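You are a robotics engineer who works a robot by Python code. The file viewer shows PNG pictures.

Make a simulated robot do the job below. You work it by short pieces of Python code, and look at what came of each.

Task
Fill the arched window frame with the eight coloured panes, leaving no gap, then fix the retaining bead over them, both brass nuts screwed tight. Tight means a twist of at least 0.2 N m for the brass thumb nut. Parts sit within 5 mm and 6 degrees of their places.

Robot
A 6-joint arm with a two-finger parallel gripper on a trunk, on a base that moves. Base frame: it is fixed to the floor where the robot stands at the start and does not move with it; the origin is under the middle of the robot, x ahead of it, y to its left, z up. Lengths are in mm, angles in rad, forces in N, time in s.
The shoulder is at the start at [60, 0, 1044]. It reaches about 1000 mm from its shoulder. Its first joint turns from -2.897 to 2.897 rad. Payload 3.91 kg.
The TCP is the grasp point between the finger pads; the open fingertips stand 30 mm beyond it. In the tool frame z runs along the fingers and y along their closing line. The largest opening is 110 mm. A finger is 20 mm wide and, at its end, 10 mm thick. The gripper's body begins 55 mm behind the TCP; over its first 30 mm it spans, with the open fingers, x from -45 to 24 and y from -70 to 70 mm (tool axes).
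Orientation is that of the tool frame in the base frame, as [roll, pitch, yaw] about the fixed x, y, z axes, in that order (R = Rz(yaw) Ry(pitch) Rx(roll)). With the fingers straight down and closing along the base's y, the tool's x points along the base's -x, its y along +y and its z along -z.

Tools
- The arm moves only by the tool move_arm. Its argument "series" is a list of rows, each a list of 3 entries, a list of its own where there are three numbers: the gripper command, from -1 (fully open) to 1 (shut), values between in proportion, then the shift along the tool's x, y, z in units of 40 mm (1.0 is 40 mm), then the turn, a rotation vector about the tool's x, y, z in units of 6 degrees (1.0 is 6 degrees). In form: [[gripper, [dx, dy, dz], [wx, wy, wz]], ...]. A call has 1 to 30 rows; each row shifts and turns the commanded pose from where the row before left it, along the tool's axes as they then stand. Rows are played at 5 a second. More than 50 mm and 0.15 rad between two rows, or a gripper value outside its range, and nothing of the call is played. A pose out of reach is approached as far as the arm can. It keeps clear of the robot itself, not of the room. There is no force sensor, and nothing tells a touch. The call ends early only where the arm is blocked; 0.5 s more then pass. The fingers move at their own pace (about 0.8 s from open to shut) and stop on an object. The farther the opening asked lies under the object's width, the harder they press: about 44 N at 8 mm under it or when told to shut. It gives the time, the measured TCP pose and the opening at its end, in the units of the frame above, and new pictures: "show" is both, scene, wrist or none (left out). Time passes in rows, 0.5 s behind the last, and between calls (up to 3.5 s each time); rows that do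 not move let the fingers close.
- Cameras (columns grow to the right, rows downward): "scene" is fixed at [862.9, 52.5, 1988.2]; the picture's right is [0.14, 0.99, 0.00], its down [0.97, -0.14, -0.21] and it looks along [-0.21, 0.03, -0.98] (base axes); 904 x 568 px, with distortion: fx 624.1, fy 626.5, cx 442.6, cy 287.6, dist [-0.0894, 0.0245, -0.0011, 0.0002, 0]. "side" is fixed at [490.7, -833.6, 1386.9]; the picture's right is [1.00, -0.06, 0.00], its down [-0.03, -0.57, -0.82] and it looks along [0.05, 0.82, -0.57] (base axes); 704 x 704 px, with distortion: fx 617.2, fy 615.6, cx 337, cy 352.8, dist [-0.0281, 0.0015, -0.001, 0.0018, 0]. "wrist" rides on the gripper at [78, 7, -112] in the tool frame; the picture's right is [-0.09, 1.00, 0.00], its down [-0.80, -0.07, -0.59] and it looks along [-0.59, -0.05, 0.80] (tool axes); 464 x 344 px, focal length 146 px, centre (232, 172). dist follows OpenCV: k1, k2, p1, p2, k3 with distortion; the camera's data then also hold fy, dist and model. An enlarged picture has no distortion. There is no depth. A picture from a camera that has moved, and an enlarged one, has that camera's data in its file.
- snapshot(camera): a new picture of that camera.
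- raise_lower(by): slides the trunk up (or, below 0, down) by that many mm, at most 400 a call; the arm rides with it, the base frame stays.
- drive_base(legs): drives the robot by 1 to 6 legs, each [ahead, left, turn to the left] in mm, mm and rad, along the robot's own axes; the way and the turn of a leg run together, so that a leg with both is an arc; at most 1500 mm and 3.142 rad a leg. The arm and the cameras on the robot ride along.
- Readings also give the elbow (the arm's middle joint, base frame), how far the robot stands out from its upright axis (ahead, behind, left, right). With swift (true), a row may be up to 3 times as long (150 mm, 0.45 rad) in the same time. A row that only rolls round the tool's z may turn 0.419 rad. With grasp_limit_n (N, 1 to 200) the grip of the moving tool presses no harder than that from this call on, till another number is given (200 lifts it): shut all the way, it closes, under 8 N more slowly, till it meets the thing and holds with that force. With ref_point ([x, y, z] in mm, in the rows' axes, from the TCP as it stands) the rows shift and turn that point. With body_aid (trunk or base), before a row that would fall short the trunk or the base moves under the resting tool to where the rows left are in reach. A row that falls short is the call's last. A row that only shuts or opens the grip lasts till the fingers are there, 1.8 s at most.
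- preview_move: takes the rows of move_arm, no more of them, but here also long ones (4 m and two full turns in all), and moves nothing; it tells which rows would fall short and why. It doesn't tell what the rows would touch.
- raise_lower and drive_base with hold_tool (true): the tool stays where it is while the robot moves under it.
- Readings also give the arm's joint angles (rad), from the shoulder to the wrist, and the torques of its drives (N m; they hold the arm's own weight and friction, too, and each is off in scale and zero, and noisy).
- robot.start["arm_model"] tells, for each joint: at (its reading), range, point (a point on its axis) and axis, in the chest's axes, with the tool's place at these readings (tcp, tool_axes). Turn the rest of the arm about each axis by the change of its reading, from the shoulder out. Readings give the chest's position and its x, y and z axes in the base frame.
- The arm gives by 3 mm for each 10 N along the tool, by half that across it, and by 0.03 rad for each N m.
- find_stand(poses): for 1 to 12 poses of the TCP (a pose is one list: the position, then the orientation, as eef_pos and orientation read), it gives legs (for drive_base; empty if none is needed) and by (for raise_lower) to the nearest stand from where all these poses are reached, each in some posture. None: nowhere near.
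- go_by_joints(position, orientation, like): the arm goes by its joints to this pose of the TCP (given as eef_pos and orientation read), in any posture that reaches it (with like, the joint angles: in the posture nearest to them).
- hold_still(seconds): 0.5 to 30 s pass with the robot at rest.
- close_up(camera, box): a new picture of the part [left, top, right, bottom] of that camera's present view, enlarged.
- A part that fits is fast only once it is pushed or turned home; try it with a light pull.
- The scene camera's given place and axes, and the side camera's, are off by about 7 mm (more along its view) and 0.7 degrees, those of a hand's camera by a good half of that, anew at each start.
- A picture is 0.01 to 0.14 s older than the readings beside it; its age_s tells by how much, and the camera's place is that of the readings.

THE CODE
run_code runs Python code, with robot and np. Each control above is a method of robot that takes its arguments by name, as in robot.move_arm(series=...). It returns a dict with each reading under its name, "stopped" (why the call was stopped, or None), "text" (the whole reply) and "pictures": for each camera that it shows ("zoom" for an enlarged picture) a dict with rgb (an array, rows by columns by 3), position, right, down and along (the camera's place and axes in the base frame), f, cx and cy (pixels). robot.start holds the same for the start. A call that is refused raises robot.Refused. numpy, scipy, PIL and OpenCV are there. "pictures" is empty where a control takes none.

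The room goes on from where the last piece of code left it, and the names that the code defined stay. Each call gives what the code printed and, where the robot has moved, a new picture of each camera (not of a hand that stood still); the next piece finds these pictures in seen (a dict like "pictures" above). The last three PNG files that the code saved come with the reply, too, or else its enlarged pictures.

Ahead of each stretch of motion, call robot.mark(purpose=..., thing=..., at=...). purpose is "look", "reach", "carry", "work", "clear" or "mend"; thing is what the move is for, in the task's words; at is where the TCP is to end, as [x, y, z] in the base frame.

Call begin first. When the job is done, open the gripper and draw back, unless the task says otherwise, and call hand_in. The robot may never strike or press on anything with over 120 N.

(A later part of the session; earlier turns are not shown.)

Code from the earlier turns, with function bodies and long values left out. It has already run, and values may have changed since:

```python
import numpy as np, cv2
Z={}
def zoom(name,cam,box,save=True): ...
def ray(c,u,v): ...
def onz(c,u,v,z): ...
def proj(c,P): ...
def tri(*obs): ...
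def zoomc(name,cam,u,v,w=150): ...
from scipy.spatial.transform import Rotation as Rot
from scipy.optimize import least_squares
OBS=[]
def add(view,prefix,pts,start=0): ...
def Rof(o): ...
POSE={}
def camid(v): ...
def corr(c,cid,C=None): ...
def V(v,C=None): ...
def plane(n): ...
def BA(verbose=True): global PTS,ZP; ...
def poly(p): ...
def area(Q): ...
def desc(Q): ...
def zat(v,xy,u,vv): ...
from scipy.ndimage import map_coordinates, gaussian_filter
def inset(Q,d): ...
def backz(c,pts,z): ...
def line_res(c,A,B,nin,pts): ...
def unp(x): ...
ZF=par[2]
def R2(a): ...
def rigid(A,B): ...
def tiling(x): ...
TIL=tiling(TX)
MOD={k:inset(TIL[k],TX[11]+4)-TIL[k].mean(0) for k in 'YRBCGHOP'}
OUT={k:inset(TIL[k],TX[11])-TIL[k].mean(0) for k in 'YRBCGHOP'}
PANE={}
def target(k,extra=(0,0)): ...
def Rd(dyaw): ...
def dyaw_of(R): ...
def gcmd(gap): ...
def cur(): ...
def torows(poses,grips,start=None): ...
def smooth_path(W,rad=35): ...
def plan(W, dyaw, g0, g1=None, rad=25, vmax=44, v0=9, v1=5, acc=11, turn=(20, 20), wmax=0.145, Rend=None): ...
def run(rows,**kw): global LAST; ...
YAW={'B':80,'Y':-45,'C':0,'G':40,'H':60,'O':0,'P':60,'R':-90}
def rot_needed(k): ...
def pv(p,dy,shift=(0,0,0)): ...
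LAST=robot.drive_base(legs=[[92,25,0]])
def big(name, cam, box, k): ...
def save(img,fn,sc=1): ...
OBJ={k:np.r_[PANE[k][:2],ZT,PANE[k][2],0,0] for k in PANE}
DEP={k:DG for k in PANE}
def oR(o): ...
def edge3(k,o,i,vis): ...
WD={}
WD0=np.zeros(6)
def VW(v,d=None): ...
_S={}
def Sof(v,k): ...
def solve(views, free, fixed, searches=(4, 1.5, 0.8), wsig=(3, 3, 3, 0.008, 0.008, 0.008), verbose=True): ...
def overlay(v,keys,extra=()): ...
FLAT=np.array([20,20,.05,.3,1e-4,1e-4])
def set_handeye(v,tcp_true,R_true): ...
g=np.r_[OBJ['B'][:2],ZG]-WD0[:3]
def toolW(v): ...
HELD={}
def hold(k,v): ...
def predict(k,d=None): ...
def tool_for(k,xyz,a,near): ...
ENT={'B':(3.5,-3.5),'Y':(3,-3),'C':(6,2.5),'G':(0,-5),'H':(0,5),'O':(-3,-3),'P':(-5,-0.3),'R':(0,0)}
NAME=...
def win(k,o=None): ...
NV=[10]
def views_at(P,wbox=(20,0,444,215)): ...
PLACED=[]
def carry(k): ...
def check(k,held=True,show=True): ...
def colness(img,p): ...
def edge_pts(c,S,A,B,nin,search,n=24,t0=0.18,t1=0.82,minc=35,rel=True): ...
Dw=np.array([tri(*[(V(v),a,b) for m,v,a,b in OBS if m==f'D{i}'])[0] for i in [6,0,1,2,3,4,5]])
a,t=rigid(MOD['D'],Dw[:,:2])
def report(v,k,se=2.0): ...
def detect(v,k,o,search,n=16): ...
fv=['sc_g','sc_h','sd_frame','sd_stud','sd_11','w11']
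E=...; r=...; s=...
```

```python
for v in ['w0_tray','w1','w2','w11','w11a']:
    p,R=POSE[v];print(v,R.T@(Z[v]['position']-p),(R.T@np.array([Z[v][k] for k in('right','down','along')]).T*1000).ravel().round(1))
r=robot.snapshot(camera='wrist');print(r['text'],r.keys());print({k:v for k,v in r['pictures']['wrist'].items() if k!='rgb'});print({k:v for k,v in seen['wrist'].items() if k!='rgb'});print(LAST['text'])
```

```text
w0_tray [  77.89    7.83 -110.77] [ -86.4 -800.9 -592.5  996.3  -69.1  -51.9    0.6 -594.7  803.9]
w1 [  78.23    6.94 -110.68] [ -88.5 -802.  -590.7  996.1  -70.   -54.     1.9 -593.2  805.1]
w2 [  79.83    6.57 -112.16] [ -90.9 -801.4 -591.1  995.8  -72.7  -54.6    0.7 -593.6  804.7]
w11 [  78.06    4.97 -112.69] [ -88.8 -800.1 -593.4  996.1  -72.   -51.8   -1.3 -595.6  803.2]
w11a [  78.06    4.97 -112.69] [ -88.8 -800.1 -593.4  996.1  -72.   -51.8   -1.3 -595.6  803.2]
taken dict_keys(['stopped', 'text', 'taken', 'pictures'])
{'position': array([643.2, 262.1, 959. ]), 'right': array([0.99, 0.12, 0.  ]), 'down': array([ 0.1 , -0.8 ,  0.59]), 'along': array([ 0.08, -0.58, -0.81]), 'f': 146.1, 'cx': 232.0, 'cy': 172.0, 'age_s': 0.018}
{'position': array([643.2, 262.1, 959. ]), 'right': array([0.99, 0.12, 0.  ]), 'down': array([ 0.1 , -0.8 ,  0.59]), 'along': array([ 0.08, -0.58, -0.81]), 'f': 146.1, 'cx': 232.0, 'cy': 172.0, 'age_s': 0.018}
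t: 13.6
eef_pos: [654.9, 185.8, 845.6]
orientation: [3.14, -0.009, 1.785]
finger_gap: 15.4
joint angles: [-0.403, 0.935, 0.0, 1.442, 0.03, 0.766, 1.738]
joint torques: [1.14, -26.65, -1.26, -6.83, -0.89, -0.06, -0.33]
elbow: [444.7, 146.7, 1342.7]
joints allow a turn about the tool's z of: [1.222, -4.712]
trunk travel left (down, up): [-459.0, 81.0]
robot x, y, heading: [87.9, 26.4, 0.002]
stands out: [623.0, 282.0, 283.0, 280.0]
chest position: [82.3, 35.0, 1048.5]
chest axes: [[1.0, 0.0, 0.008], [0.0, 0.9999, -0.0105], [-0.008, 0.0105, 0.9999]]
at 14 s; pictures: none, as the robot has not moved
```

```python
def T4(p,R): T=np.eye(4);T[:3,:3]=R;T[:3,3]=p;return T
def camT(c): 
    A=np.array([c['right'],c['down'],c['along']],float).T;U,_,Vt=np.linalg.svd(A);return T4(c['position'],U@Vt)
inv=np.linalg.inv
camW={v:camT(VW(v)) for v in ['w1','w2','w11']}
HE=inv(T4(*toolW('w1')))@camW['w1']
# mount orientation: mean over the three views against the readings
rv=np.mean([Rot.from_matrix(POSE[v][1].T@camW[v][:3,:3]@HE[:3,:3].T).as_rotvec() for v in camW],0);print('rv',rv)
# commanded poses so far
bsave=OBJ['B'].copy();OBJ['B']=np.array([562.33,-181.03,796.53,np.radians(141.09),0,0]);hold('B','w2')
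tg=target('B',ENT['B']);q,dy=tool_for('B',[tg[0],tg[1],ZF+15],tg[2],-78);OBJ['B']=bsave
C1=T4([*PANE['B'][:2],856],Rd(80));C2=C1@inv(T4(*POSE['w1']))@T4(g,Rd(80));C3=C2@inv(T4(*POSE['w2']))@T4(q,Rd(dy))
def VW(v,d=None):
    if camid(v)!='wrist': return V(v)
    d=WD.get(v,WD0) if d is None else d
    p,R=POSE[v];T=T4(p+d[:3],Rot.from_rotvec(d[3:]).as_matrix()@R)@HE;c=dict(Z[v])
    c['position']=T[:3,3];c['right'],c['down'],c['along']=T[:3,:3].T
    return c
for v,Cm in zip(camW,[C1,C2,C3]):
    T=camW[v]@inv(HE);p,R=POSE[v];WD[v]=np.r_[T[:3,3]-p,Rot.from_matrix(T[:3,:3]@R.T).as_rotvec()]
    print(v,'W-read',WD[v][:3],WD[v][3:]*1e3,'| W-cmd',T[:3,3]-Cm[:3,3],Rot.from_matrix(T[:3,:3]@Cm[:3,:3].T).as_rotvec()*1e3,'| cmd tilt',Rot.from_matrix(Cm[:3,:3]@Rd(dyaw_of(Cm[:3,:3])).T).as_rotvec()*1e3)
hold('B','w11');print(HE)
FRAME=(OBJ['I'][3],OBJ['I'][:2].copy());ZF=OBJ['I'][2];print(win('B'))
```

```text
rv [-0.  0.  0.]
in hand [ 0.21 -0.41 32.99]
w1 W-read [-1.39  0.45 -1.2 ] [-0.  0.  0.] | W-cmd [-0.56  0.   -1.6 ] [ 5.81 -1.62  1.33] | cmd tilt [0. 0. 0.]
w2 W-read [-1.03 -0.49  0.36] [ 0.62  0.43 -1.86] | W-cmd [-1.25 -0.74 -0.  ] [-0.92 -2.52  1.81] | cmd tilt [-5.81  1.63 -0.  ]
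w11 W-read [-1.37 -0.97  0.77] [ 1.31 -0.77 -1.22] | W-cmd [-0.41 -1.63 -0.19] [ 8.9  -3.38  1.2 ] | cmd tilt [1.54 2.95 0.  ]
in hand [-1.56 -0.02 34.82]
[[  -0.09   -0.8    -0.59   77.24]
 [   1.     -0.07   -0.05    7.83]
 [  -0.     -0.6     0.8  -107.49]
 [   0.      0.      0.      1.  ]]
[ 6.41 -5.07  0.05]
at 14 s; pictures: none, as the robot has not moved
```

```python
CMD=C3.copy()
def cmd(): return CMD[:3,3].copy(),CMD[:3,:3].copy()
def meas(): return np.array(LAST['eef_pos'],float),Rof(LAST['orientation'])
def torows(poses,grips,start=None):
    p,R=start or cmd(); rows=[]
    for (q,Q),g in zip(poses,grips):
        rows.append([float(g),(R.T@(q-p)/40).tolist(),(Rot.from_matrix(R.T@Q).as_rotvec()/np.radians(6)).tolist()]); p,R=q,Q
    return rows
TILT0=np.array([-.004,.0025,0])
def plan(W,dyaw,g0,g1=None,rad=25,vmax=44,v0=9,v1=5,acc=11,turn=(20,20),wmax=0.14,Rend=None,gspan=(0.15,0.65)):
    p,R=cmd();y0=dyaw_of(R);P,ss=smooth_path([p]+list(W),rad);L=ss[-1]
    u=np.clip((ss-turn[0])/max(L-turn[0]-turn[1],1e-6),0,1)
    yaw=y0+(dyaw-y0)*u;dy=np.abs(np.gradient(np.radians(yaw),ss))
    v=np.minimum(vmax,wmax/np.maximum(dy,1e-9));v[0]=min(v[0],v0);v[-1]=min(v[-1],v1);ds=ss[1]
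    for i in range(1,400): v[i]=min(v[i],np.sqrt(v[i-1]**2+2*acc*ds))
    for i in range(398,-1,-1): v[i]=min(v[i],np.sqrt(v[i+1]**2+2*acc*ds))
    T=np.r_[0,np.cumsum(ds/(0.5*(v[1:]+v[:-1])))];n=int(np.ceil(T[-1]))
    tt=np.linspace(0,T[-1],n+1)[1:];tilt=Rot.from_matrix(R@Rd(y0).T).as_rotvec()
    tend=tilt if Rend is None else np.array(Rend)
    poses=[];gr=[]
    for j,t in enumerate(tt):
        f=(j+1)/n
        poses.append((np.array([np.interp(t,T,P[:,k]) for k in range(3)]),Rot.from_rotvec(tilt*(1-f)+tend*f).as_matrix()@Rd(np.interp(t,T,yaw))))
        gr.append(g0 if g1 is None else g0+(g1-g0)*np.clip((f-gspan[0])/(gspan[1]-gspan[0]),0,1))
    return torows(poses,gr)
def run(rows,**kw):
    global LAST,CMD
    for i in range(0,len(rows),30):
        LAST=robot.move_arm(series=rows[i:i+30],**kw)
        for g_,d,w in rows[i:i+30]: CMD=CMD@T4(np.array(d)*40,Rot.from_rotvec(np.array(w)*np.radians(6)).as_matrix())
        if LAST['stopped']: print('STOPPED',LAST['stopped'],LAST['text']);break
    p,R=meas()
    print('t',LAST['t'],'tcp',LAST['eef_pos'],'dyaw %.2f'%dyaw_of(R),'read-cmd',p-CMD[:3,3],Rot.from_matrix(R@CMD[:3,:3].T).as_rotvec()*1e3,'gap',LAST['finger_gap'],'rows',len(rows));return LAST
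def still(g,n=1): return [[float(g),[0,0,0],[0,0,0]] for _ in range(n)]
OFF={'B':(-.8,.8),'C':(-.8,-.8),'Y':(-.85,0),'G':(.15,.8),'H':(.15,-.8),'O':(.8,.3),'P':(.8,-.3),'R':(-.2,0)}
WD0[:]=[-1.25,-.4,0,0,0,0]
LOG=[]
def solve(views,free,fixed,searches=(4,1.5,0.8),wsig=(1.5,1.5,1.5,.0025,.0025,.0025),verbose=True):
    wv=[v for v in views if camid(v)=='wrist'];fk=list(free);pri={k:OBJ[k].copy() for k in fk}
    for v in wv: WD.setdefault(v,WD0.copy())
    tie={'I':'F','D':'E'}
    def ties(O):
        for a,b in tie.items(): O[b]=O[a]
    for se in searches:
        ties(OBJ);ks=fk+list(fixed);ks+=[tie[k] for k in ks if k in tie];mv=fk+[tie[k] for k in fk if k in tie]
        E=[e for v in views for k in ks if (k in mv or camid(v)=='wrist') for e in detect(v,k,OBJ[k],se)]
        def res(x,det=False):
            O=dict(OBJ);O.update({k:x[6*i:6*i+6] for i,k in enumerate(fk)});ties(O);n0=6*len(fk)
            cs={v:VW(v,x[n0:n0+6] if v in wv else None) for v in views};r=[]
            for v,k,i,vis,pts in E: r.append((line_res(cs[v],*edge3(k,O[k],i,vis),pts)-0.25)/0.8)
            if det: return r
            f=max(se,1.);r=[np.sign(q)*f*np.sqrt(np.log1p((q/f)**2))*0.6 for q in r]
            for k in fk: r.append((O[k]-pri[k])/free[k])
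            if wv: r.append((x[n0:n0+6]-WD0)/wsig)
            return np.concatenate(r)
        x0=np.concatenate([OBJ[k] for k in fk]+([WD[wv[0]]] if wv else []))
        s=least_squares(res,x0,x_scale=np.tile([1,1,1,.01,.01,.01],len(x0)//6),max_nfev=15)
        for i,k in enumerate(fk):OBJ[k]=s.x[6*i:6*i+6].copy()
        for v in wv: WD[v]=s.x[6*len(fk):].copy()
    ties(OBJ)
    if verbose:
        r=res(s.x,True);st={}
        for e,q in zip(E,r): st.setdefault((e[0],e[1]),[]).append(q*0.8)
        print('  '+' '.join(f"{a[:2].strip('0123456789')}/{b}:{len(q)},{np.median(abs(np.concatenate(q))):.2f}" for (a,b),q in st.items()))
        for i,k in enumerate(fk): print('  ',k,OBJ[k][:3],np.degrees(OBJ[k][3:]))
        if wv:
            p,R=toolW(wv[0]);e=np.r_[p-CMD[:3,3],Rot.from_matrix(R@CMD[:3,:3].T).as_rotvec()*1e3];LOG.append((wv[0],CMD.copy(),e))
            print('   W-read',WD[wv[0]][:3],WD[wv[0]][3:]*1e3,'W-cmd',e)
    return E
def check(k,held=True,show=True):
    global FRAME
    if held: predict(k)
    vs=views_at(OBJ[k][:3])
    solve(vs,{k:np.array([3,3,1.,.03,.01,.01]),'I':np.array([.5,.5,.02,.003,1e-5,1e-5])},[j for j in PLACED if j!=k],searches=(3,1.5,.8))
    FRAME=(OBJ['I'][3],OBJ['I'][:2].copy())
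    print('  window offset',win(k),'want',OFF[k],'top over frame %.2f'%(OBJ[k][2]-ZF))
    if held: hold(k,vs[0])
    if show: save(overlay(vs[0],['I',k]+PLACED),'a.png')
    return vs
ZREST=ZF-0.45
def shift_to(k,extra,z):
    tg=target(k,extra);return cmd()[0]+np.r_[tg[:2]-OBJ[k][:2],z-OBJ[k][2]]
def yaw_fix(k): return dyaw_of(cmd()[1])-win(k)[2]
def lower(k):
    a=shift_to(k,ENT[k],ZREST+0.8);b=shift_to(k,(0,0),ZREST+0.3)
    W=[a,b] if np.hypot(*ENT[k])>0 else [b]
    run(plan(W,yaw_fix(k),1,rad=3,vmax=6,v0=4,v1=1.5,acc=1.2,turn=(0,12)))
lower('B');vs=check('B')
```

```text
t 15.1 tcp [649.6, 192.6, 831.8] dyaw -77.73 read-cmd [ 0.87 -1.57  0.37] [-0.43 -3.32  3.33] gap 15.4 rows 5
  w/B:5,0.16 w/I:1,0.52 w/F:3,0.25 sd/B:5,0.17 sd/I:4,0.12 sd/F:3,0.17 sc/B:3,0.23 sc/F:2,0.09
   B [649.06 191.38 796.97] [-16.71  -0.09  -0.11]
   I [581.79 146.36 796.55] [-16.77   0.     0.  ]
   W-read [-0.98  0.18 -0.24] [-0.45 -2.78  0.29] W-cmd [-0.12 -1.39  0.13 -0.88 -6.1   3.62]
  window offset [-0.46  0.96  0.06] want (-0.8, 0.8) top over frame 0.42
in hand [-1.46  0.02 34.59]
at 15 s; pictures: scene, wrist, side, a.png
```

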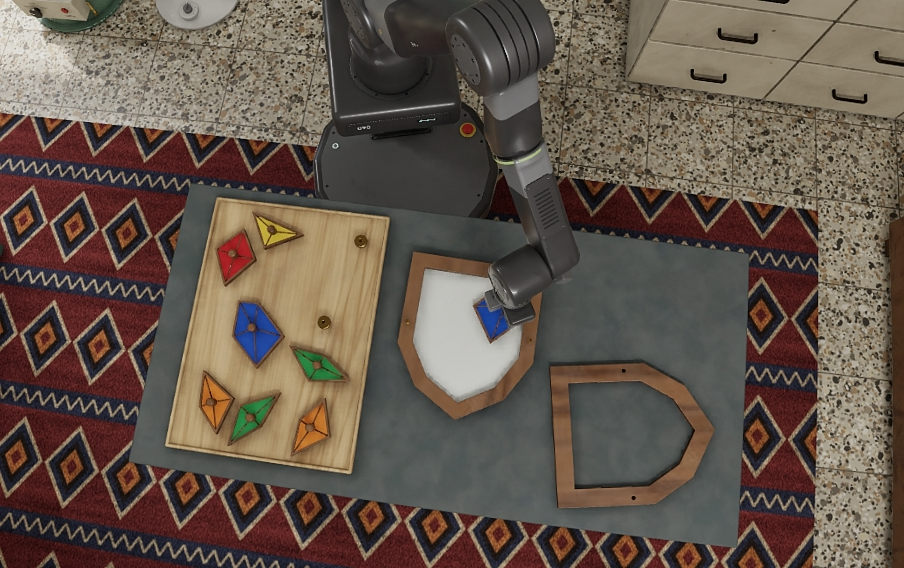

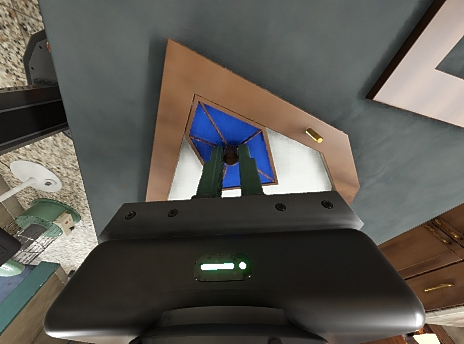

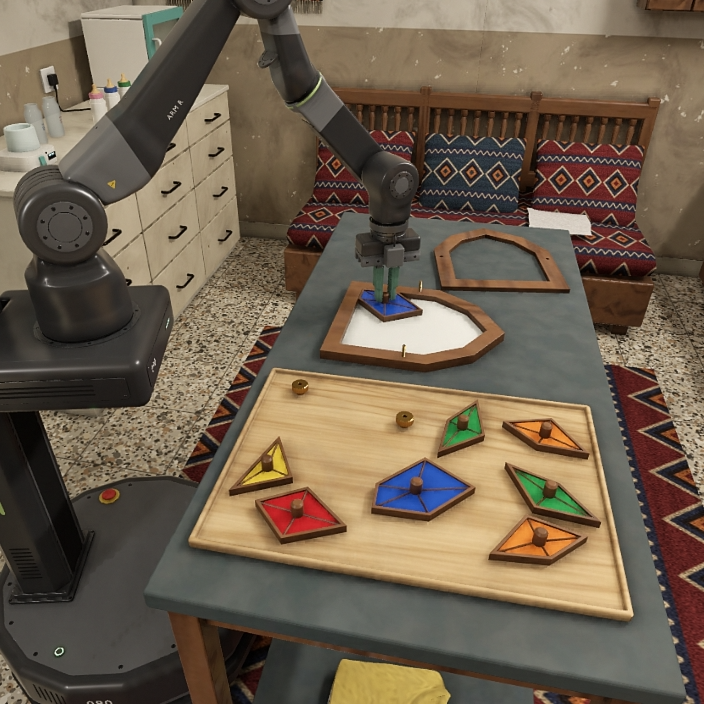

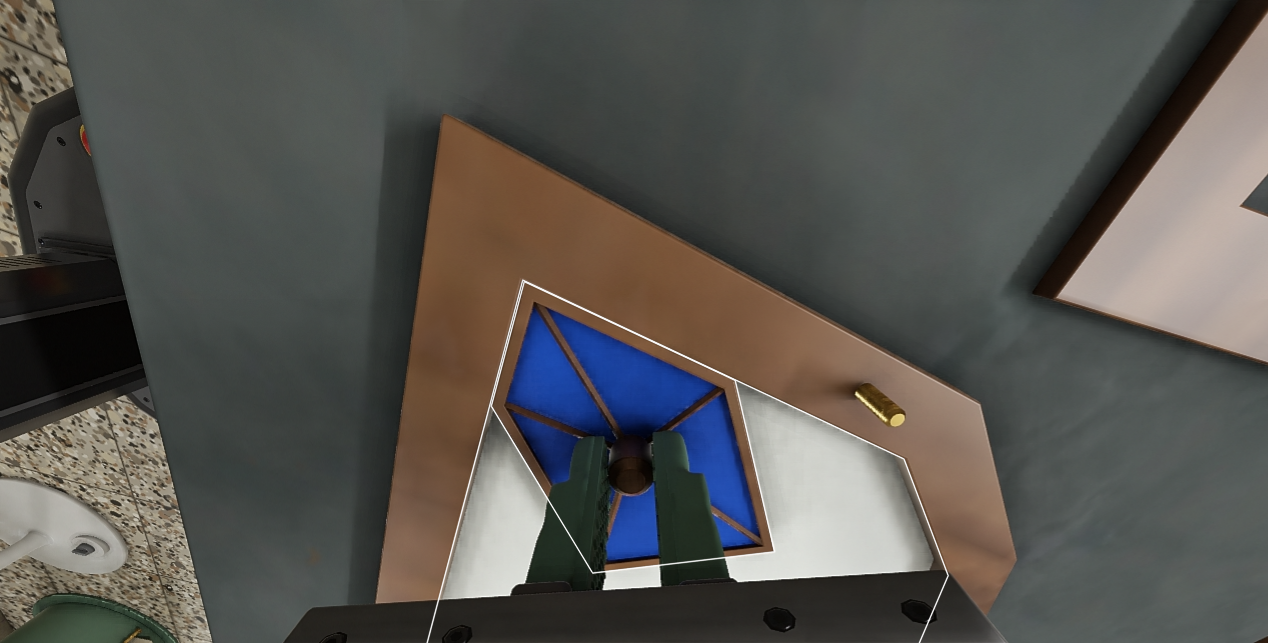

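```python
WC=np.array([-.5,-.9,-.1]);TILT0=np.array([-.003,.0035,0]);WCY=0.12
GO=gcmd(36);ZG=830.5
def release(k,fix=True):
    b=shift_to(k,(0,0),ZREST-0.1);p,R=cmd()
    if not fix or np.linalg.norm(b[:2]-p[:2])<0.25: b[:2]=p[:2]
    run(torows([(b,R)],[1])+still(1)+still(GO))
    OBJ[k][:3]+=b-p
    if k not in PLACED: PLACED.append(k)
def reach(k,prev=None):
    p,R=cmd();h=np.r_[OBJ[k][:2],853]-WC
    if prev:
        robot.mark(purpose='clear',thing=NAME[prev],at=[p[0],p[1],p[2]+30])
    robot.mark(purpose='reach',thing=NAME[k],at=[h[0],h[1],ZG])
    run(plan([[p[0],p[1],878],[h[0],h[1],878],h],YAW[k],GO,rad=[22,18],turn=(22,12),v0=8,v1=6,Rend=TILT0))
def look_tray(k,show=True):
    vs=views_at(OBJ[k][:3]);old=OBJ[k].copy()
    solve(vs,{k:FLAT},[j for j in 'YRBCGHOP' if j not in PLACED and j!=k],searches=(3,1.5,.8))
    print('  moved',OBJ[k][:2]-old[:2],np.degrees(OBJ[k][3]-old[3]).round(2))
    if show: save(overlay(vs[0],[j for j in 'YRBCGHOP' if j not in PLACED]),'a.png')
    return vs
def look_frame(keys=None,show=True):
    global FRAME
    NV[0]+=1;n=NV[0];big(f'sc_{n}','scene',[392,245,552,425],5);big(f'sd_{n}','side',[315,270,510,375],5)
    keys=PLACED if keys is None else keys
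    fr={k:np.array([2,2,1,.03,.01,.01]) for k in keys};fr['I']=np.array([.5,.5,.02,.003,1e-5,1e-5])
    solve([f'sc_{n}',f'sd_{n}'],fr,[],searches=(2,.8),verbose=False);FRAME=(OBJ['I'][3],OBJ['I'][:2].copy())
    print('frame',OBJ['I'][:2],np.degrees(OBJ['I'][3]).round(2))
    for k in keys: print('  ',k,'offset',win(k),'top %.2f'%(OBJ[k][2]-ZF),'tilt',np.degrees(OBJ[k][4:]))
    if show: save(Z[f'sc_{n}']['rgb'],'b.png',0.8)
    return [f'sc_{n}',f'sd_{n}']
def release(k,fix=True):
    b=shift_to(k,(0,0),ZREST-0.1);p,R=cmd()
    if not fix or np.linalg.norm(b[:2]-p[:2])<0.25: b[:2]=p[:2]
    run(torows([(b,R)],[1]))
    robot.mark(purpose='clear',thing=NAME[k],at=[b[0],b[1],b[2]+30]);run(still(GO))
    OBJ[k][:3]+=b-p
    if k not in PLACED: PLACED.append(k)
release('B');reach('Y');look_frame();vs=look_tray('Y')
```

```text
t 15.3 tcp [649.5, 192.6, 831.7] dyaw -77.73 read-cmd [ 1.14 -1.52  1.24] [ 1.73 -3.88  3.33] gap 15.4 rows 1
t 16.1 tcp [649.0, 194.0, 830.2] dyaw -77.61 read-cmd [ 0.64 -0.12 -0.26] [ 1.74 -3.88  5.33] gap 36.1 rows 1
t 19.7 tcp [439.7, -242.7, 852.8] dyaw -44.72 read-cmd [ 1.83 -0.76 -0.3 ] [ 0.47 -3.79  4.81] gap 36.1 rows 16
frame [581.67 146.39] -16.77
   B offset [-0.41  0.91  0.1 ] top 0.11 tilt [0.09 0.04]
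  w/Y:3,0.10 w/R:2,0.21 w/G:3,0.13 sd/Y:3,0.18 sc/Y:3,0.08
   Y [ 437.4  -242.87  796.73] [-32.25  -0.    -0.  ]
   W-read [-1.39  0.66 -0.7 ] [ 0.48 -0.4   0.32] W-cmd [ 0.44 -0.11 -1.    0.94 -4.19  5.13]
  moved [ 0.03 -0.03] 0.03
at 20 s; pictures: scene, wrist, side, b.png, a.png
```

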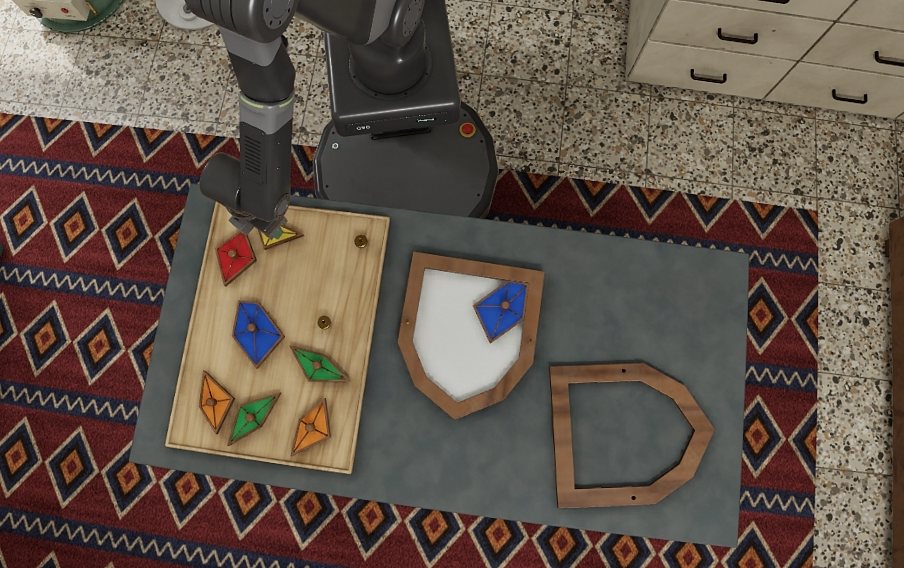

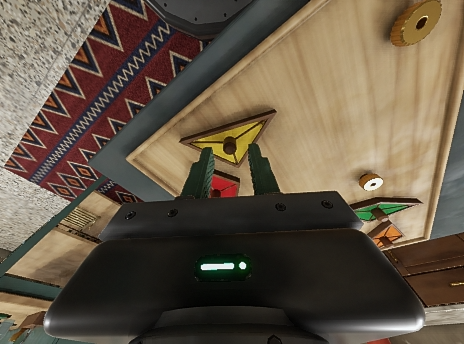

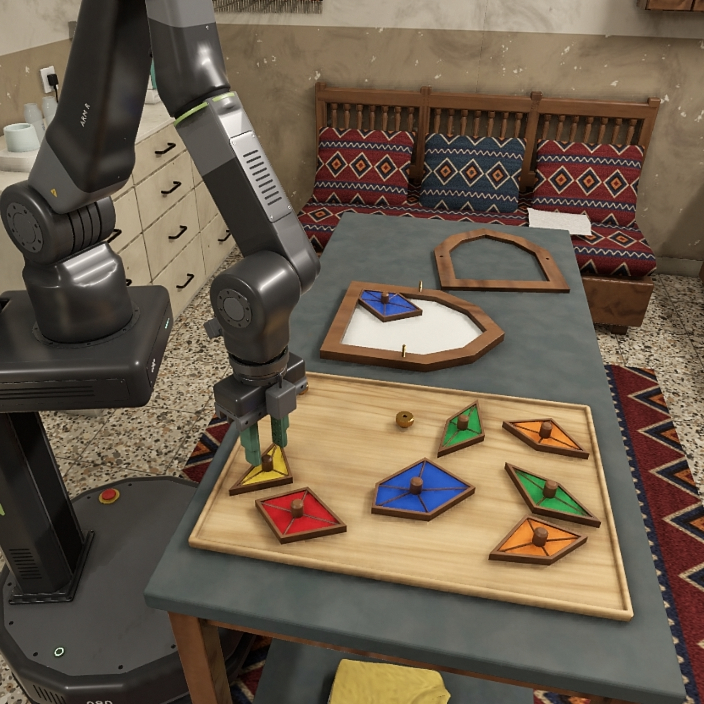

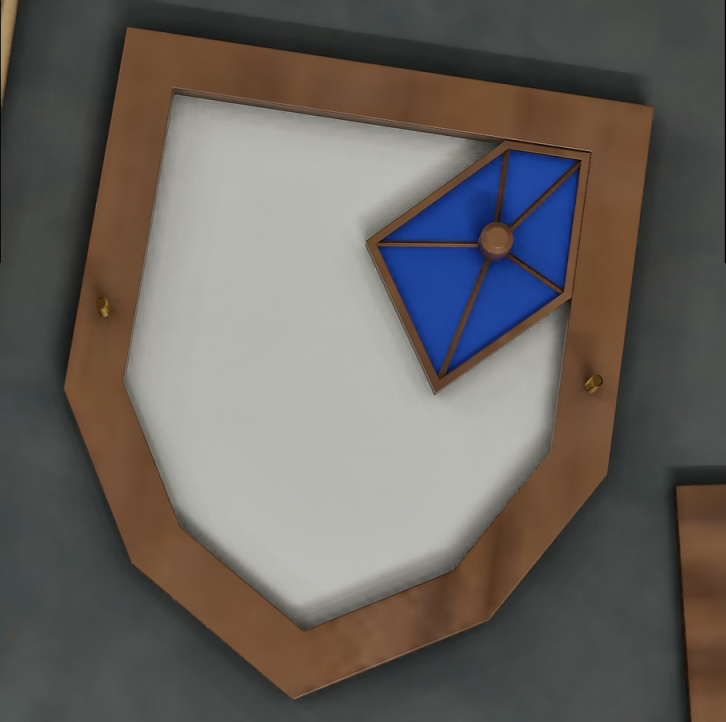

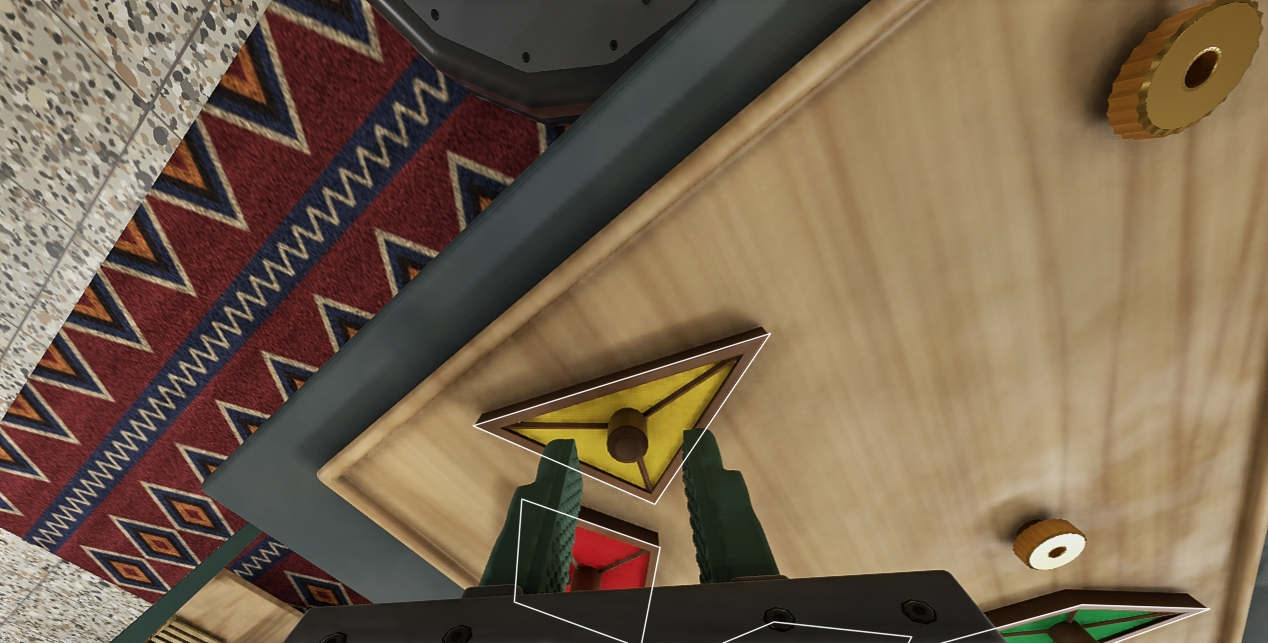

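```python
ZREST=ZF+0.1
def polyW(k,o=None):
    o=OBJ[k] if o is None else o;return OUT[k]@R2(o[3]).T+o[:2]
def sep(A,B):
    best=-1e9
    for P,Q in((A,B),(B,A)):
        e=np.roll(P,-1,0)-P;n=-np.sign(area(P))*np.c_[-e[:,1],e[:,0]]/np.linalg.norm(e,axis=1)[:,None]
        best=max(best,max(((Q-P[i])@n[i]).min() for i in range(len(P))))
    return best
def clear(k,o=None,others=None):
    A=polyW(k,o);Fi=MOD['I']@R2(OBJ['I'][3]).T+OBJ['I'][:2];e=np.roll(Fi,-1,0)-Fi;n=np.sign(area(Fi))*np.c_[-e[:,1],e[:,0]]/np.linalg.norm(e,axis=1)[:,None]
    d={f'w{i}':((A-Fi[i])@n[i]).min() for i in range(7)}
    for j,Bq in (others or {j:polyW(j) for j in PLACED if j!=k}).items(): d[j]=sep(A,Bq)
    return {a:round(float(b),2) for a,b in d.items() if b<8}
def tobj(k,ex=(0,0)): t=target(k,ex);return np.array([t[0],t[1],0,t[2],0,0])
ENT.update({'Y':(2.5,-6),'C':(6,2.5),'G':(0,-4.5),'H':(0,4.5),'O':(-2.5,-3.5),'P':(-9,-1.1)})
oth={'B':polyW('B')}
for k in 'YCGHOPR':
    print(k,'entry',clear(k,tobj(k,ENT[k]),oth),'final',clear(k,tobj(k),oth));oth[k]=polyW(k,tobj(k))
def grasp(k):
    e=LOG[-1][2];p,R=cmd();g=np.r_[OBJ[k][:2],ZG]-np.r_[e[:2],WC[2]]-R@np.array([-1.4,0,0])*[1,1,0]
    run(plan([g],dyaw_of(R),GO,v0=6,v1=4,vmax=9,acc=4)+still(GO)+still(1),grasp_limit_n=30)
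    vs=views_at(OBJ[k][:3]);old=OBJ[k].copy()
    solve(vs,{k:np.array([3,3,.3,.05,.003,.003])},[j for j in 'YRBCGHOP' if j not in PLACED and j!=k],searches=(3,1.5,.8));hold(k,vs[0])
    return 14<LAST['finger_gap']<17 and np.linalg.norm(HELD[k][0]-[-1.4,0,34])<3
def tool_for(k,xyz,a,near):
    t,Q=HELD[k];R=Rot.from_rotvec([0,0,a]).as_matrix()@Q.T;dy=dyaw_of(R);dy=near+(dy-near+180)%360-180
    return np.array(xyz)-Rd(dy)@t-WC,dy-WCY
def carry(k):
    tg=target(k,ENT[k]);p,R=cmd();y0=dyaw_of(R)
    r=(np.degrees(tg[2]-OBJ[k][3])+180)%360-180
    if k=='R' and r<0:r+=360
    q,dy=tool_for(k,[tg[0],tg[1],ZF+11+3.5],tg[2],y0+r)
    robot.mark(purpose='carry',thing=NAME[k],at=(q-[0,0,14.5]).tolist())
    run(plan([[p[0],p[1],888],[q[0],q[1],888],q],dy,1,rad=[30,16],turn=(30,30),v0=7,v1=4))
WCY=0.2
if grasp('Y'):
    carry('Y');vs=check('Y');print(clear('Y'))
```

```text
Y entry {'w0': 2.7, 'B': 3.86} final {'w0': 0.2, 'B': 1.37}
C entry {'w0': 6.25, 'w6': 2.75, 'B': 2.87, 'Y': 3.56} final {'w0': 0.25, 'w6': 0.25, 'B': 2.23, 'Y': 1.08}
G entry {'w1': 4.75, 'w2': 4.15, 'w3': 3.07, 'B': -2.43} final {'w1': 0.25, 'w2': 0.29, 'w3': 0.75, 'B': 0.7}
H entry {'w4': 3.07, 'w5': 4.15, 'w6': 4.75, 'C': -1.97} final {'w4': 0.75, 'w5': 0.29, 'w6': 0.25, 'C': 1.16}
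O entry {'w2': 4.72, 'w3': 4.15, 'w4': 1.11, 'B': 3.45, 'G': 3.91} final {'w2': 0.44, 'w3': 0.21, 'w4': 0.76, 'B': 1.89, 'G': 1.12}
P entry {'w4': 7.36, 'w5': 4.1, 'C': -3.91, 'H': -2.14, 'O': 2.18} final {'w3': 0.76, 'w4': 0.21, 'w5': 0.44, 'C': 1.91, 'H': 1.12, 'O': 1.08}
R entry {'B': 1.31, 'Y': 1.01, 'C': 1.48, 'G': 1.34, 'H': 1.34, 'O': 1.34, 'P': 1.34} final {'B': 1.31, 'Y': 1.01, 'C': 1.48, 'G': 1.34, 'H': 1.34, 'O': 1.34, 'P': 1.34}
t 21.7 tcp [439.0, -244.9, 829.7] dyaw -44.90 read-cmd [ 3.02 -3.13 -0.9 ] [-0.25 -0.25  1.81] gap 15.0 rows 5
  w/Y:3,0.34 w/R:2,0.11 sd/Y:3,0.10 sc/Y:3,0.22
   Y [ 436.76 -242.93  796.87] [-32.06   0.04  -0.01]
   W-read [-2.22  1.82  0.68] [-0.1   0.1   1.25] W-cmd [ 0.8  -1.31 -0.22 -0.35 -0.16  3.05]
in hand [ 0.12  0.25 33.51]
t 25.1 tcp [600.7, 133.9, 846.4] dyaw -29.71 read-cmd [-0.42 -1.13  1.74] [ 2.11 -1.84  0.39] gap 15.0 rows 15
  w/Y:3,0.12 w/I:2,0.22 w/B:5,0.17 w/F:2,0.22 sd/Y:3,0.24 sd/I:3,0.15 sd/F:2,0.16 sc/Y:2,0.21 sc/F:3,0.22
   Y [600.67 135.1  812.24] [-17.11   0.1    0.26]
   I [581.69 146.35 796.54] [-16.72   0.     0.  ]
   W-read [-0.26  1.03 -0.08] [0.15 1.74 2.07] W-cmd [-0.68 -0.1   1.66  2.26 -0.1   2.46]
  window offset [ 1.45 -5.31 -0.39] want (-0.85, 0) top over frame 15.69
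in hand [-0.21  0.34 34.07]
{'w0': 2.1, 'B': 3.17}
at 25 s; pictures: scene, wrist, side, a.png
```

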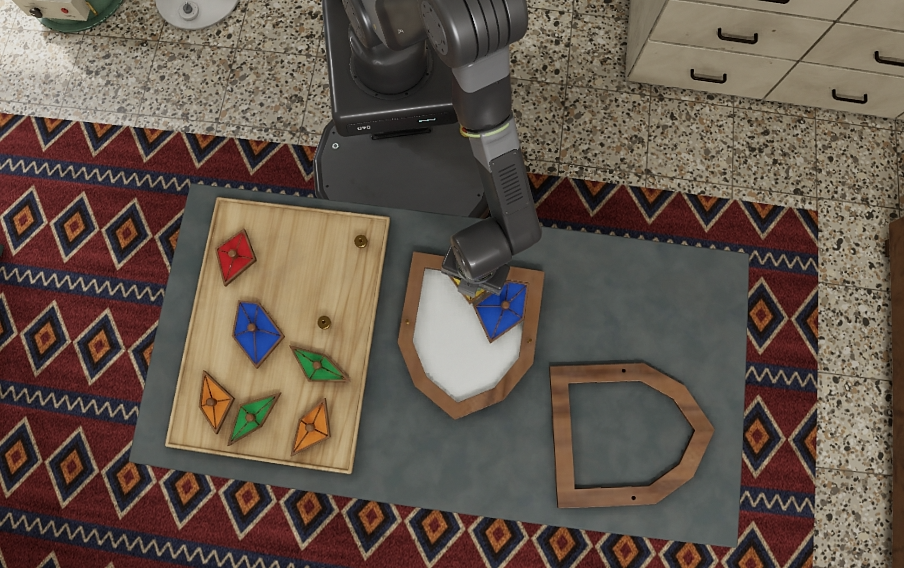

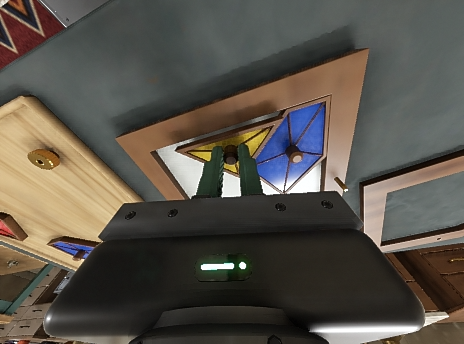

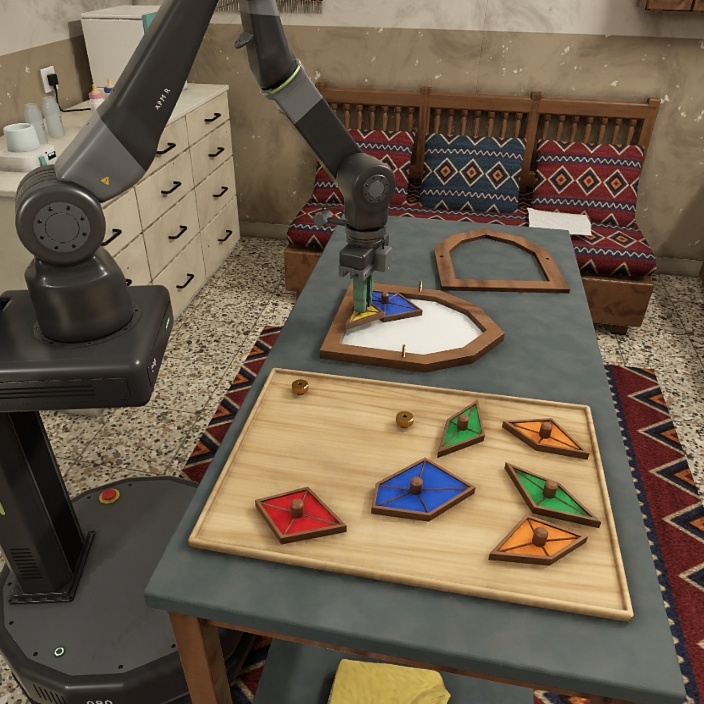

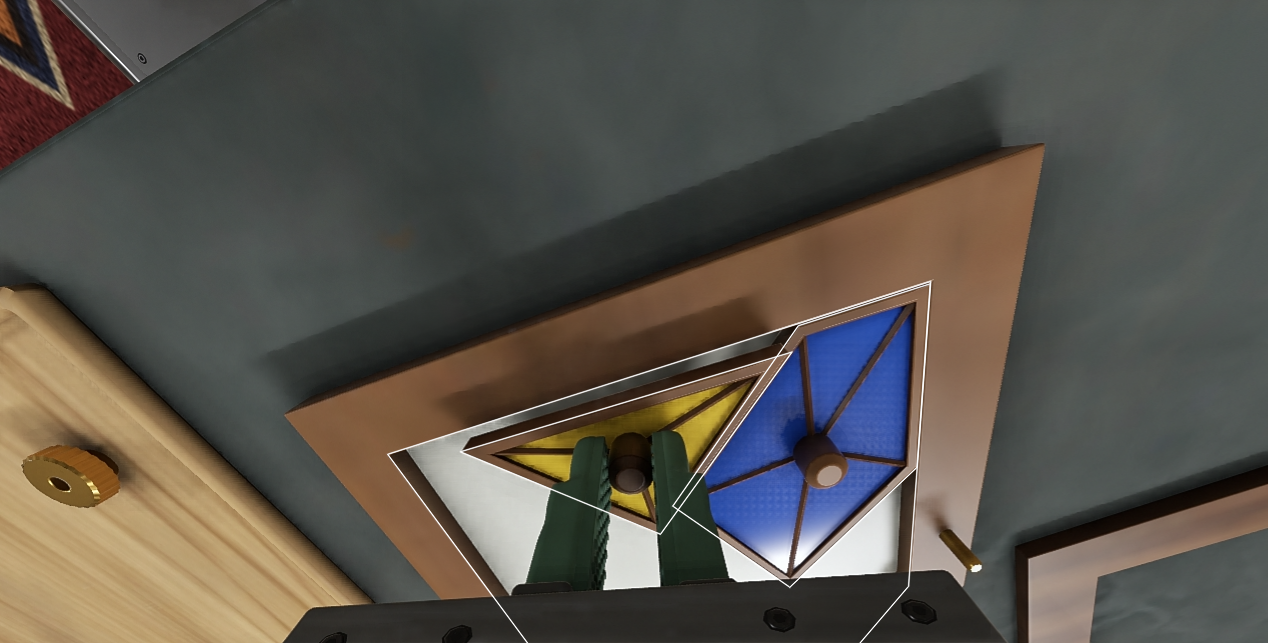

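```python
lower('Y');vs=check('Y');print(clear('Y'))
from scipy.optimize import minimize
def cl_all(k,o,oth):
    A=polyW(k,o);Fi=MOD['I']@R2(OBJ['I'][3]).T+OBJ['I'][:2];e=np.roll(Fi,-1,0)-Fi;n=np.sign(area(Fi))*np.c_[-e[:,1],e[:,0]]/np.linalg.norm(e,axis=1)[:,None]
    return np.array([((A-Fi[i])@n[i]).min() for i in range(7)]+[sep(A,Bq) for Bq in oth.values()])
def pose_ex(k,x): o=tobj(k,x[:2]);o[3]+=np.radians(x[2]);return o
def best_entry(k,oth,lim=8,alim=6):
    best=None
    for s0 in [(0,0,0),(3,-3,-3),(3,3,3),(-3,-3,0),(-3,3,0)]:
        r=minimize(lambda x:-x[3]+0.002*np.sum(x[:3]**2),np.r_[s0,0],method='SLSQP',bounds=[(-lim,lim)]*2+[(-alim,alim),(-5,2.5)],constraints={'type':'ineq','fun':lambda x:cl_all(k,pose_ex(k,x),oth)-x[3]})
        if r.success and(best is None or r.fun<best.fun):best=r
    return best.x
for order in ['CGHOPR','CGHOR','CGOPHR']:
    oth={'B':polyW('B'),'Y':polyW('Y')};print(order)
    for k in order:
        x=best_entry(k,oth);print(' ',k,x,'path min',min(cl_all(k,pose_ex(k,x*f),oth).min() for f in(.25,.5,.75)).round(2));oth[k]=polyW(k,tobj(k))
```

```text
t 26.3 tcp [601.3, 140.7, 830.9] dyaw -29.03 read-cmd [ 0.85 -0.08  1.54] [-1.   -1.25  5.61] gap 15.0 rows 5
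  w/Y:3,0.16 w/I:3,0.47 w/B:5,0.24 w/F:2,0.15 sd/Y:3,0.17 sd/I:3,0.11 sd/F:2,0.32 sc/Y:2,0.70 sc/F:3,0.13
   Y [599.6  140.16 796.51] [-16.62  -0.05   0.13]
   I [581.81 146.37 796.55] [-16.74   0.     0.  ]
   W-read [-2.08 -0.58 -0.18] [ 1.74 -0.69 -1.14] W-cmd [-1.23 -0.67  1.35  0.74 -1.95  4.46]
  window offset [-1.14 -0.82  0.13] want (-0.85, 0) top over frame -0.04
in hand [-0.32  0.32 34.21]
{'w0': -0.22, 'B': 2.1}
CGHOPR
  C [4.95 2.25 0.   2.5 ] path min 0.81
  G [ 8.   -6.59 -4.75  1.38] path min 0.54
  H [8.   6.81 4.83 1.57] path min 0.58
  O [-3.49 -2.53  0.52  2.5 ] path min 1.17
  P [-0.92  0.09 -0.    0.99] path min 0.42
  R [-0.09 -0.01  0.06  1.36] path min 1.34
CGHOR
  C [4.95 2.25 0.   2.5 ] path min 0.81
  G [ 8.   -6.59 -4.75  1.38] path min 0.54
  H [8.   6.81 4.83 1.57] path min 0.58
  O [-3.49 -2.53  0.52  2.5 ] path min 1.17
  R [-0.09 -0.01  0.06  1.36] path min 1.34
CGOPHR
  C [4.95 2.25 0.   2.5 ] path min 0.81
  G [ 8.   -6.59 -4.75  1.38] path min 0.54
  O [-3.49 -2.53  0.52  2.5 ] path min 1.17
  P [-8.   -0.73 -5.87  1.63] path min 0.53
  H [-0.17  0.47 -0.    0.71] path min 0.37
  R [-0.09 -0.01  0.06  1.36] path min 1.34
at 26 s; pictures: scene, wrist, side, a.png
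```

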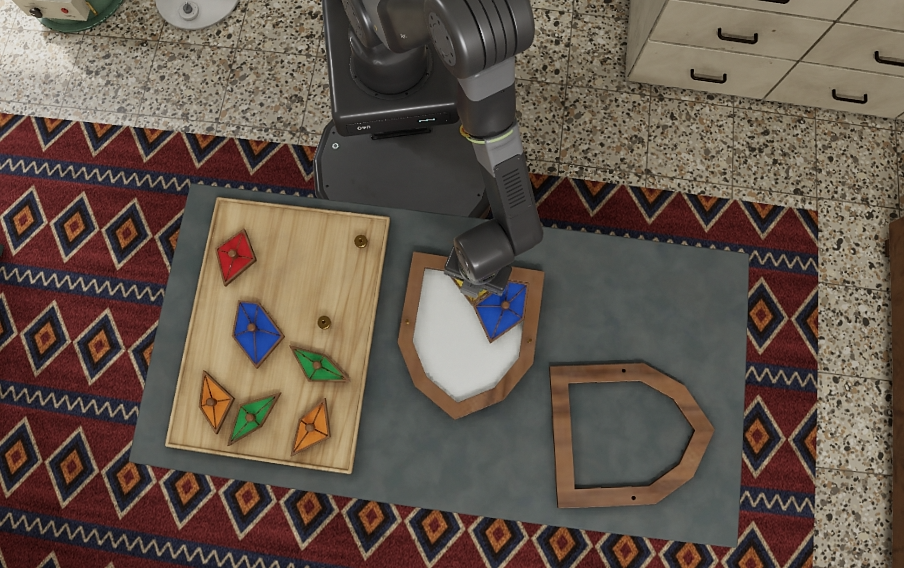

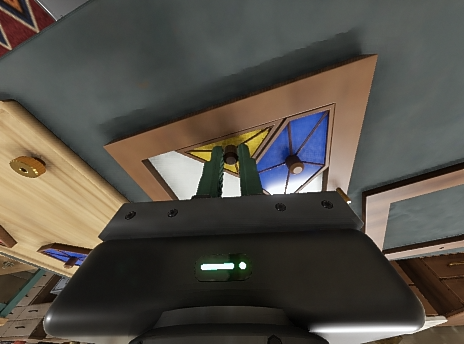

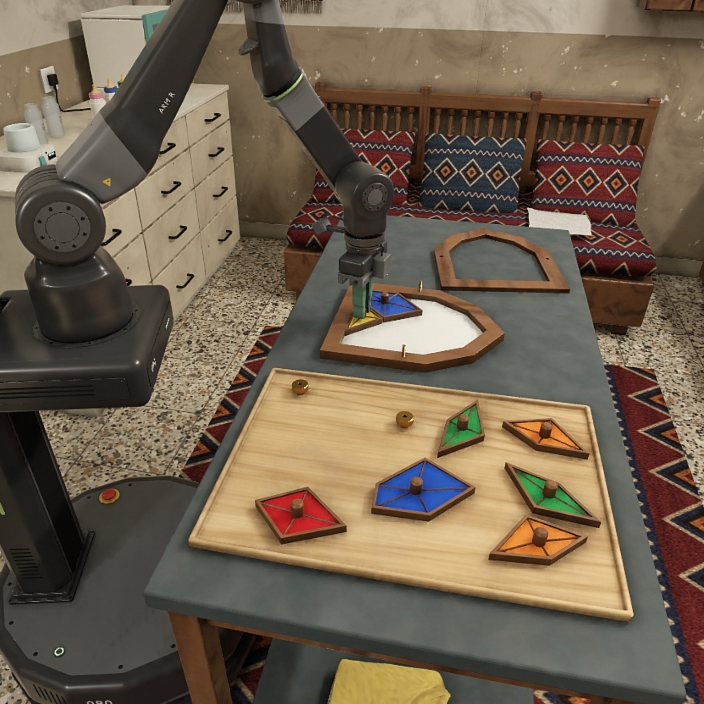

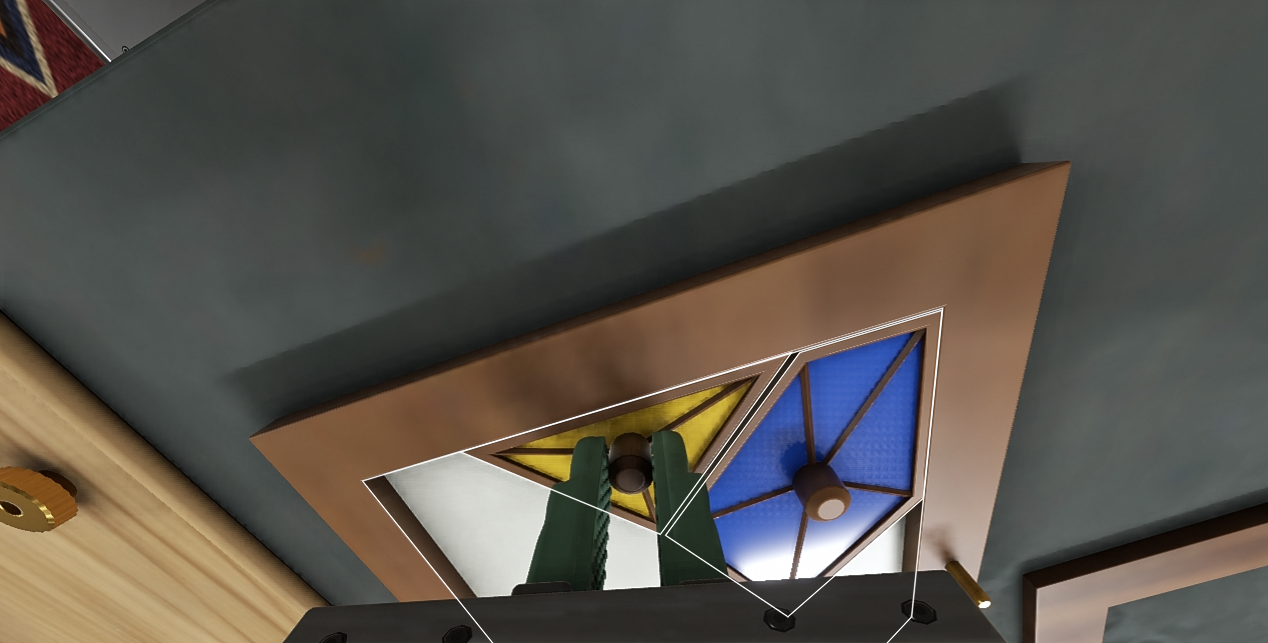

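```python
OFF['Y']=(-.9,.35)
release('Y');reach('C');look_frame();vs=look_tray('C',show=False)
```

```text
t 26.8 tcp [602.5, 140.6, 829.0] dyaw -29.14 read-cmd [ 1.49 -1.23 -0.41] [-1.   -1.25  3.61] gap 15.0 rows 1
t 27.8 tcp [602.2, 141.6, 829.1] dyaw -29.14 read-cmd [ 1.19 -0.23 -0.31] [-1.98 -3.    3.61] gap 35.7 rows 1
t 31.0 tcp [628.8, -293.6, 850.7] dyaw 0.32 read-cmd [ 1.02  0.43 -2.4 ] [ 3.61 -4.49  5.59] gap 35.7 rows 14
frame [581.68 146.41] -16.77
   B offset [-0.37  0.86  0.14] top 0.13 tilt [ 0.17 -0.02]
   Y offset [-0.3   0.21  0.23] top 0.20 tilt [-0.12  0.44]
  w/C:5,0.16 w/R:2,0.19 w/G:3,0.27 w/O:1,1.33 sd/C:5,0.11 sc/C:3,0.24
   C [ 627.32 -295.04  796.71] [-13.79   0.     0.  ]
   W-read [-1.    0.32 -0.25] [ 0.4  -0.67  0.37] W-cmd [ 0.02  0.75 -2.65  4.   -5.16  5.96]
  moved [ 0.04 -0.11] 0.03
at 31 s; pictures: scene, wrist, side, b.png
```

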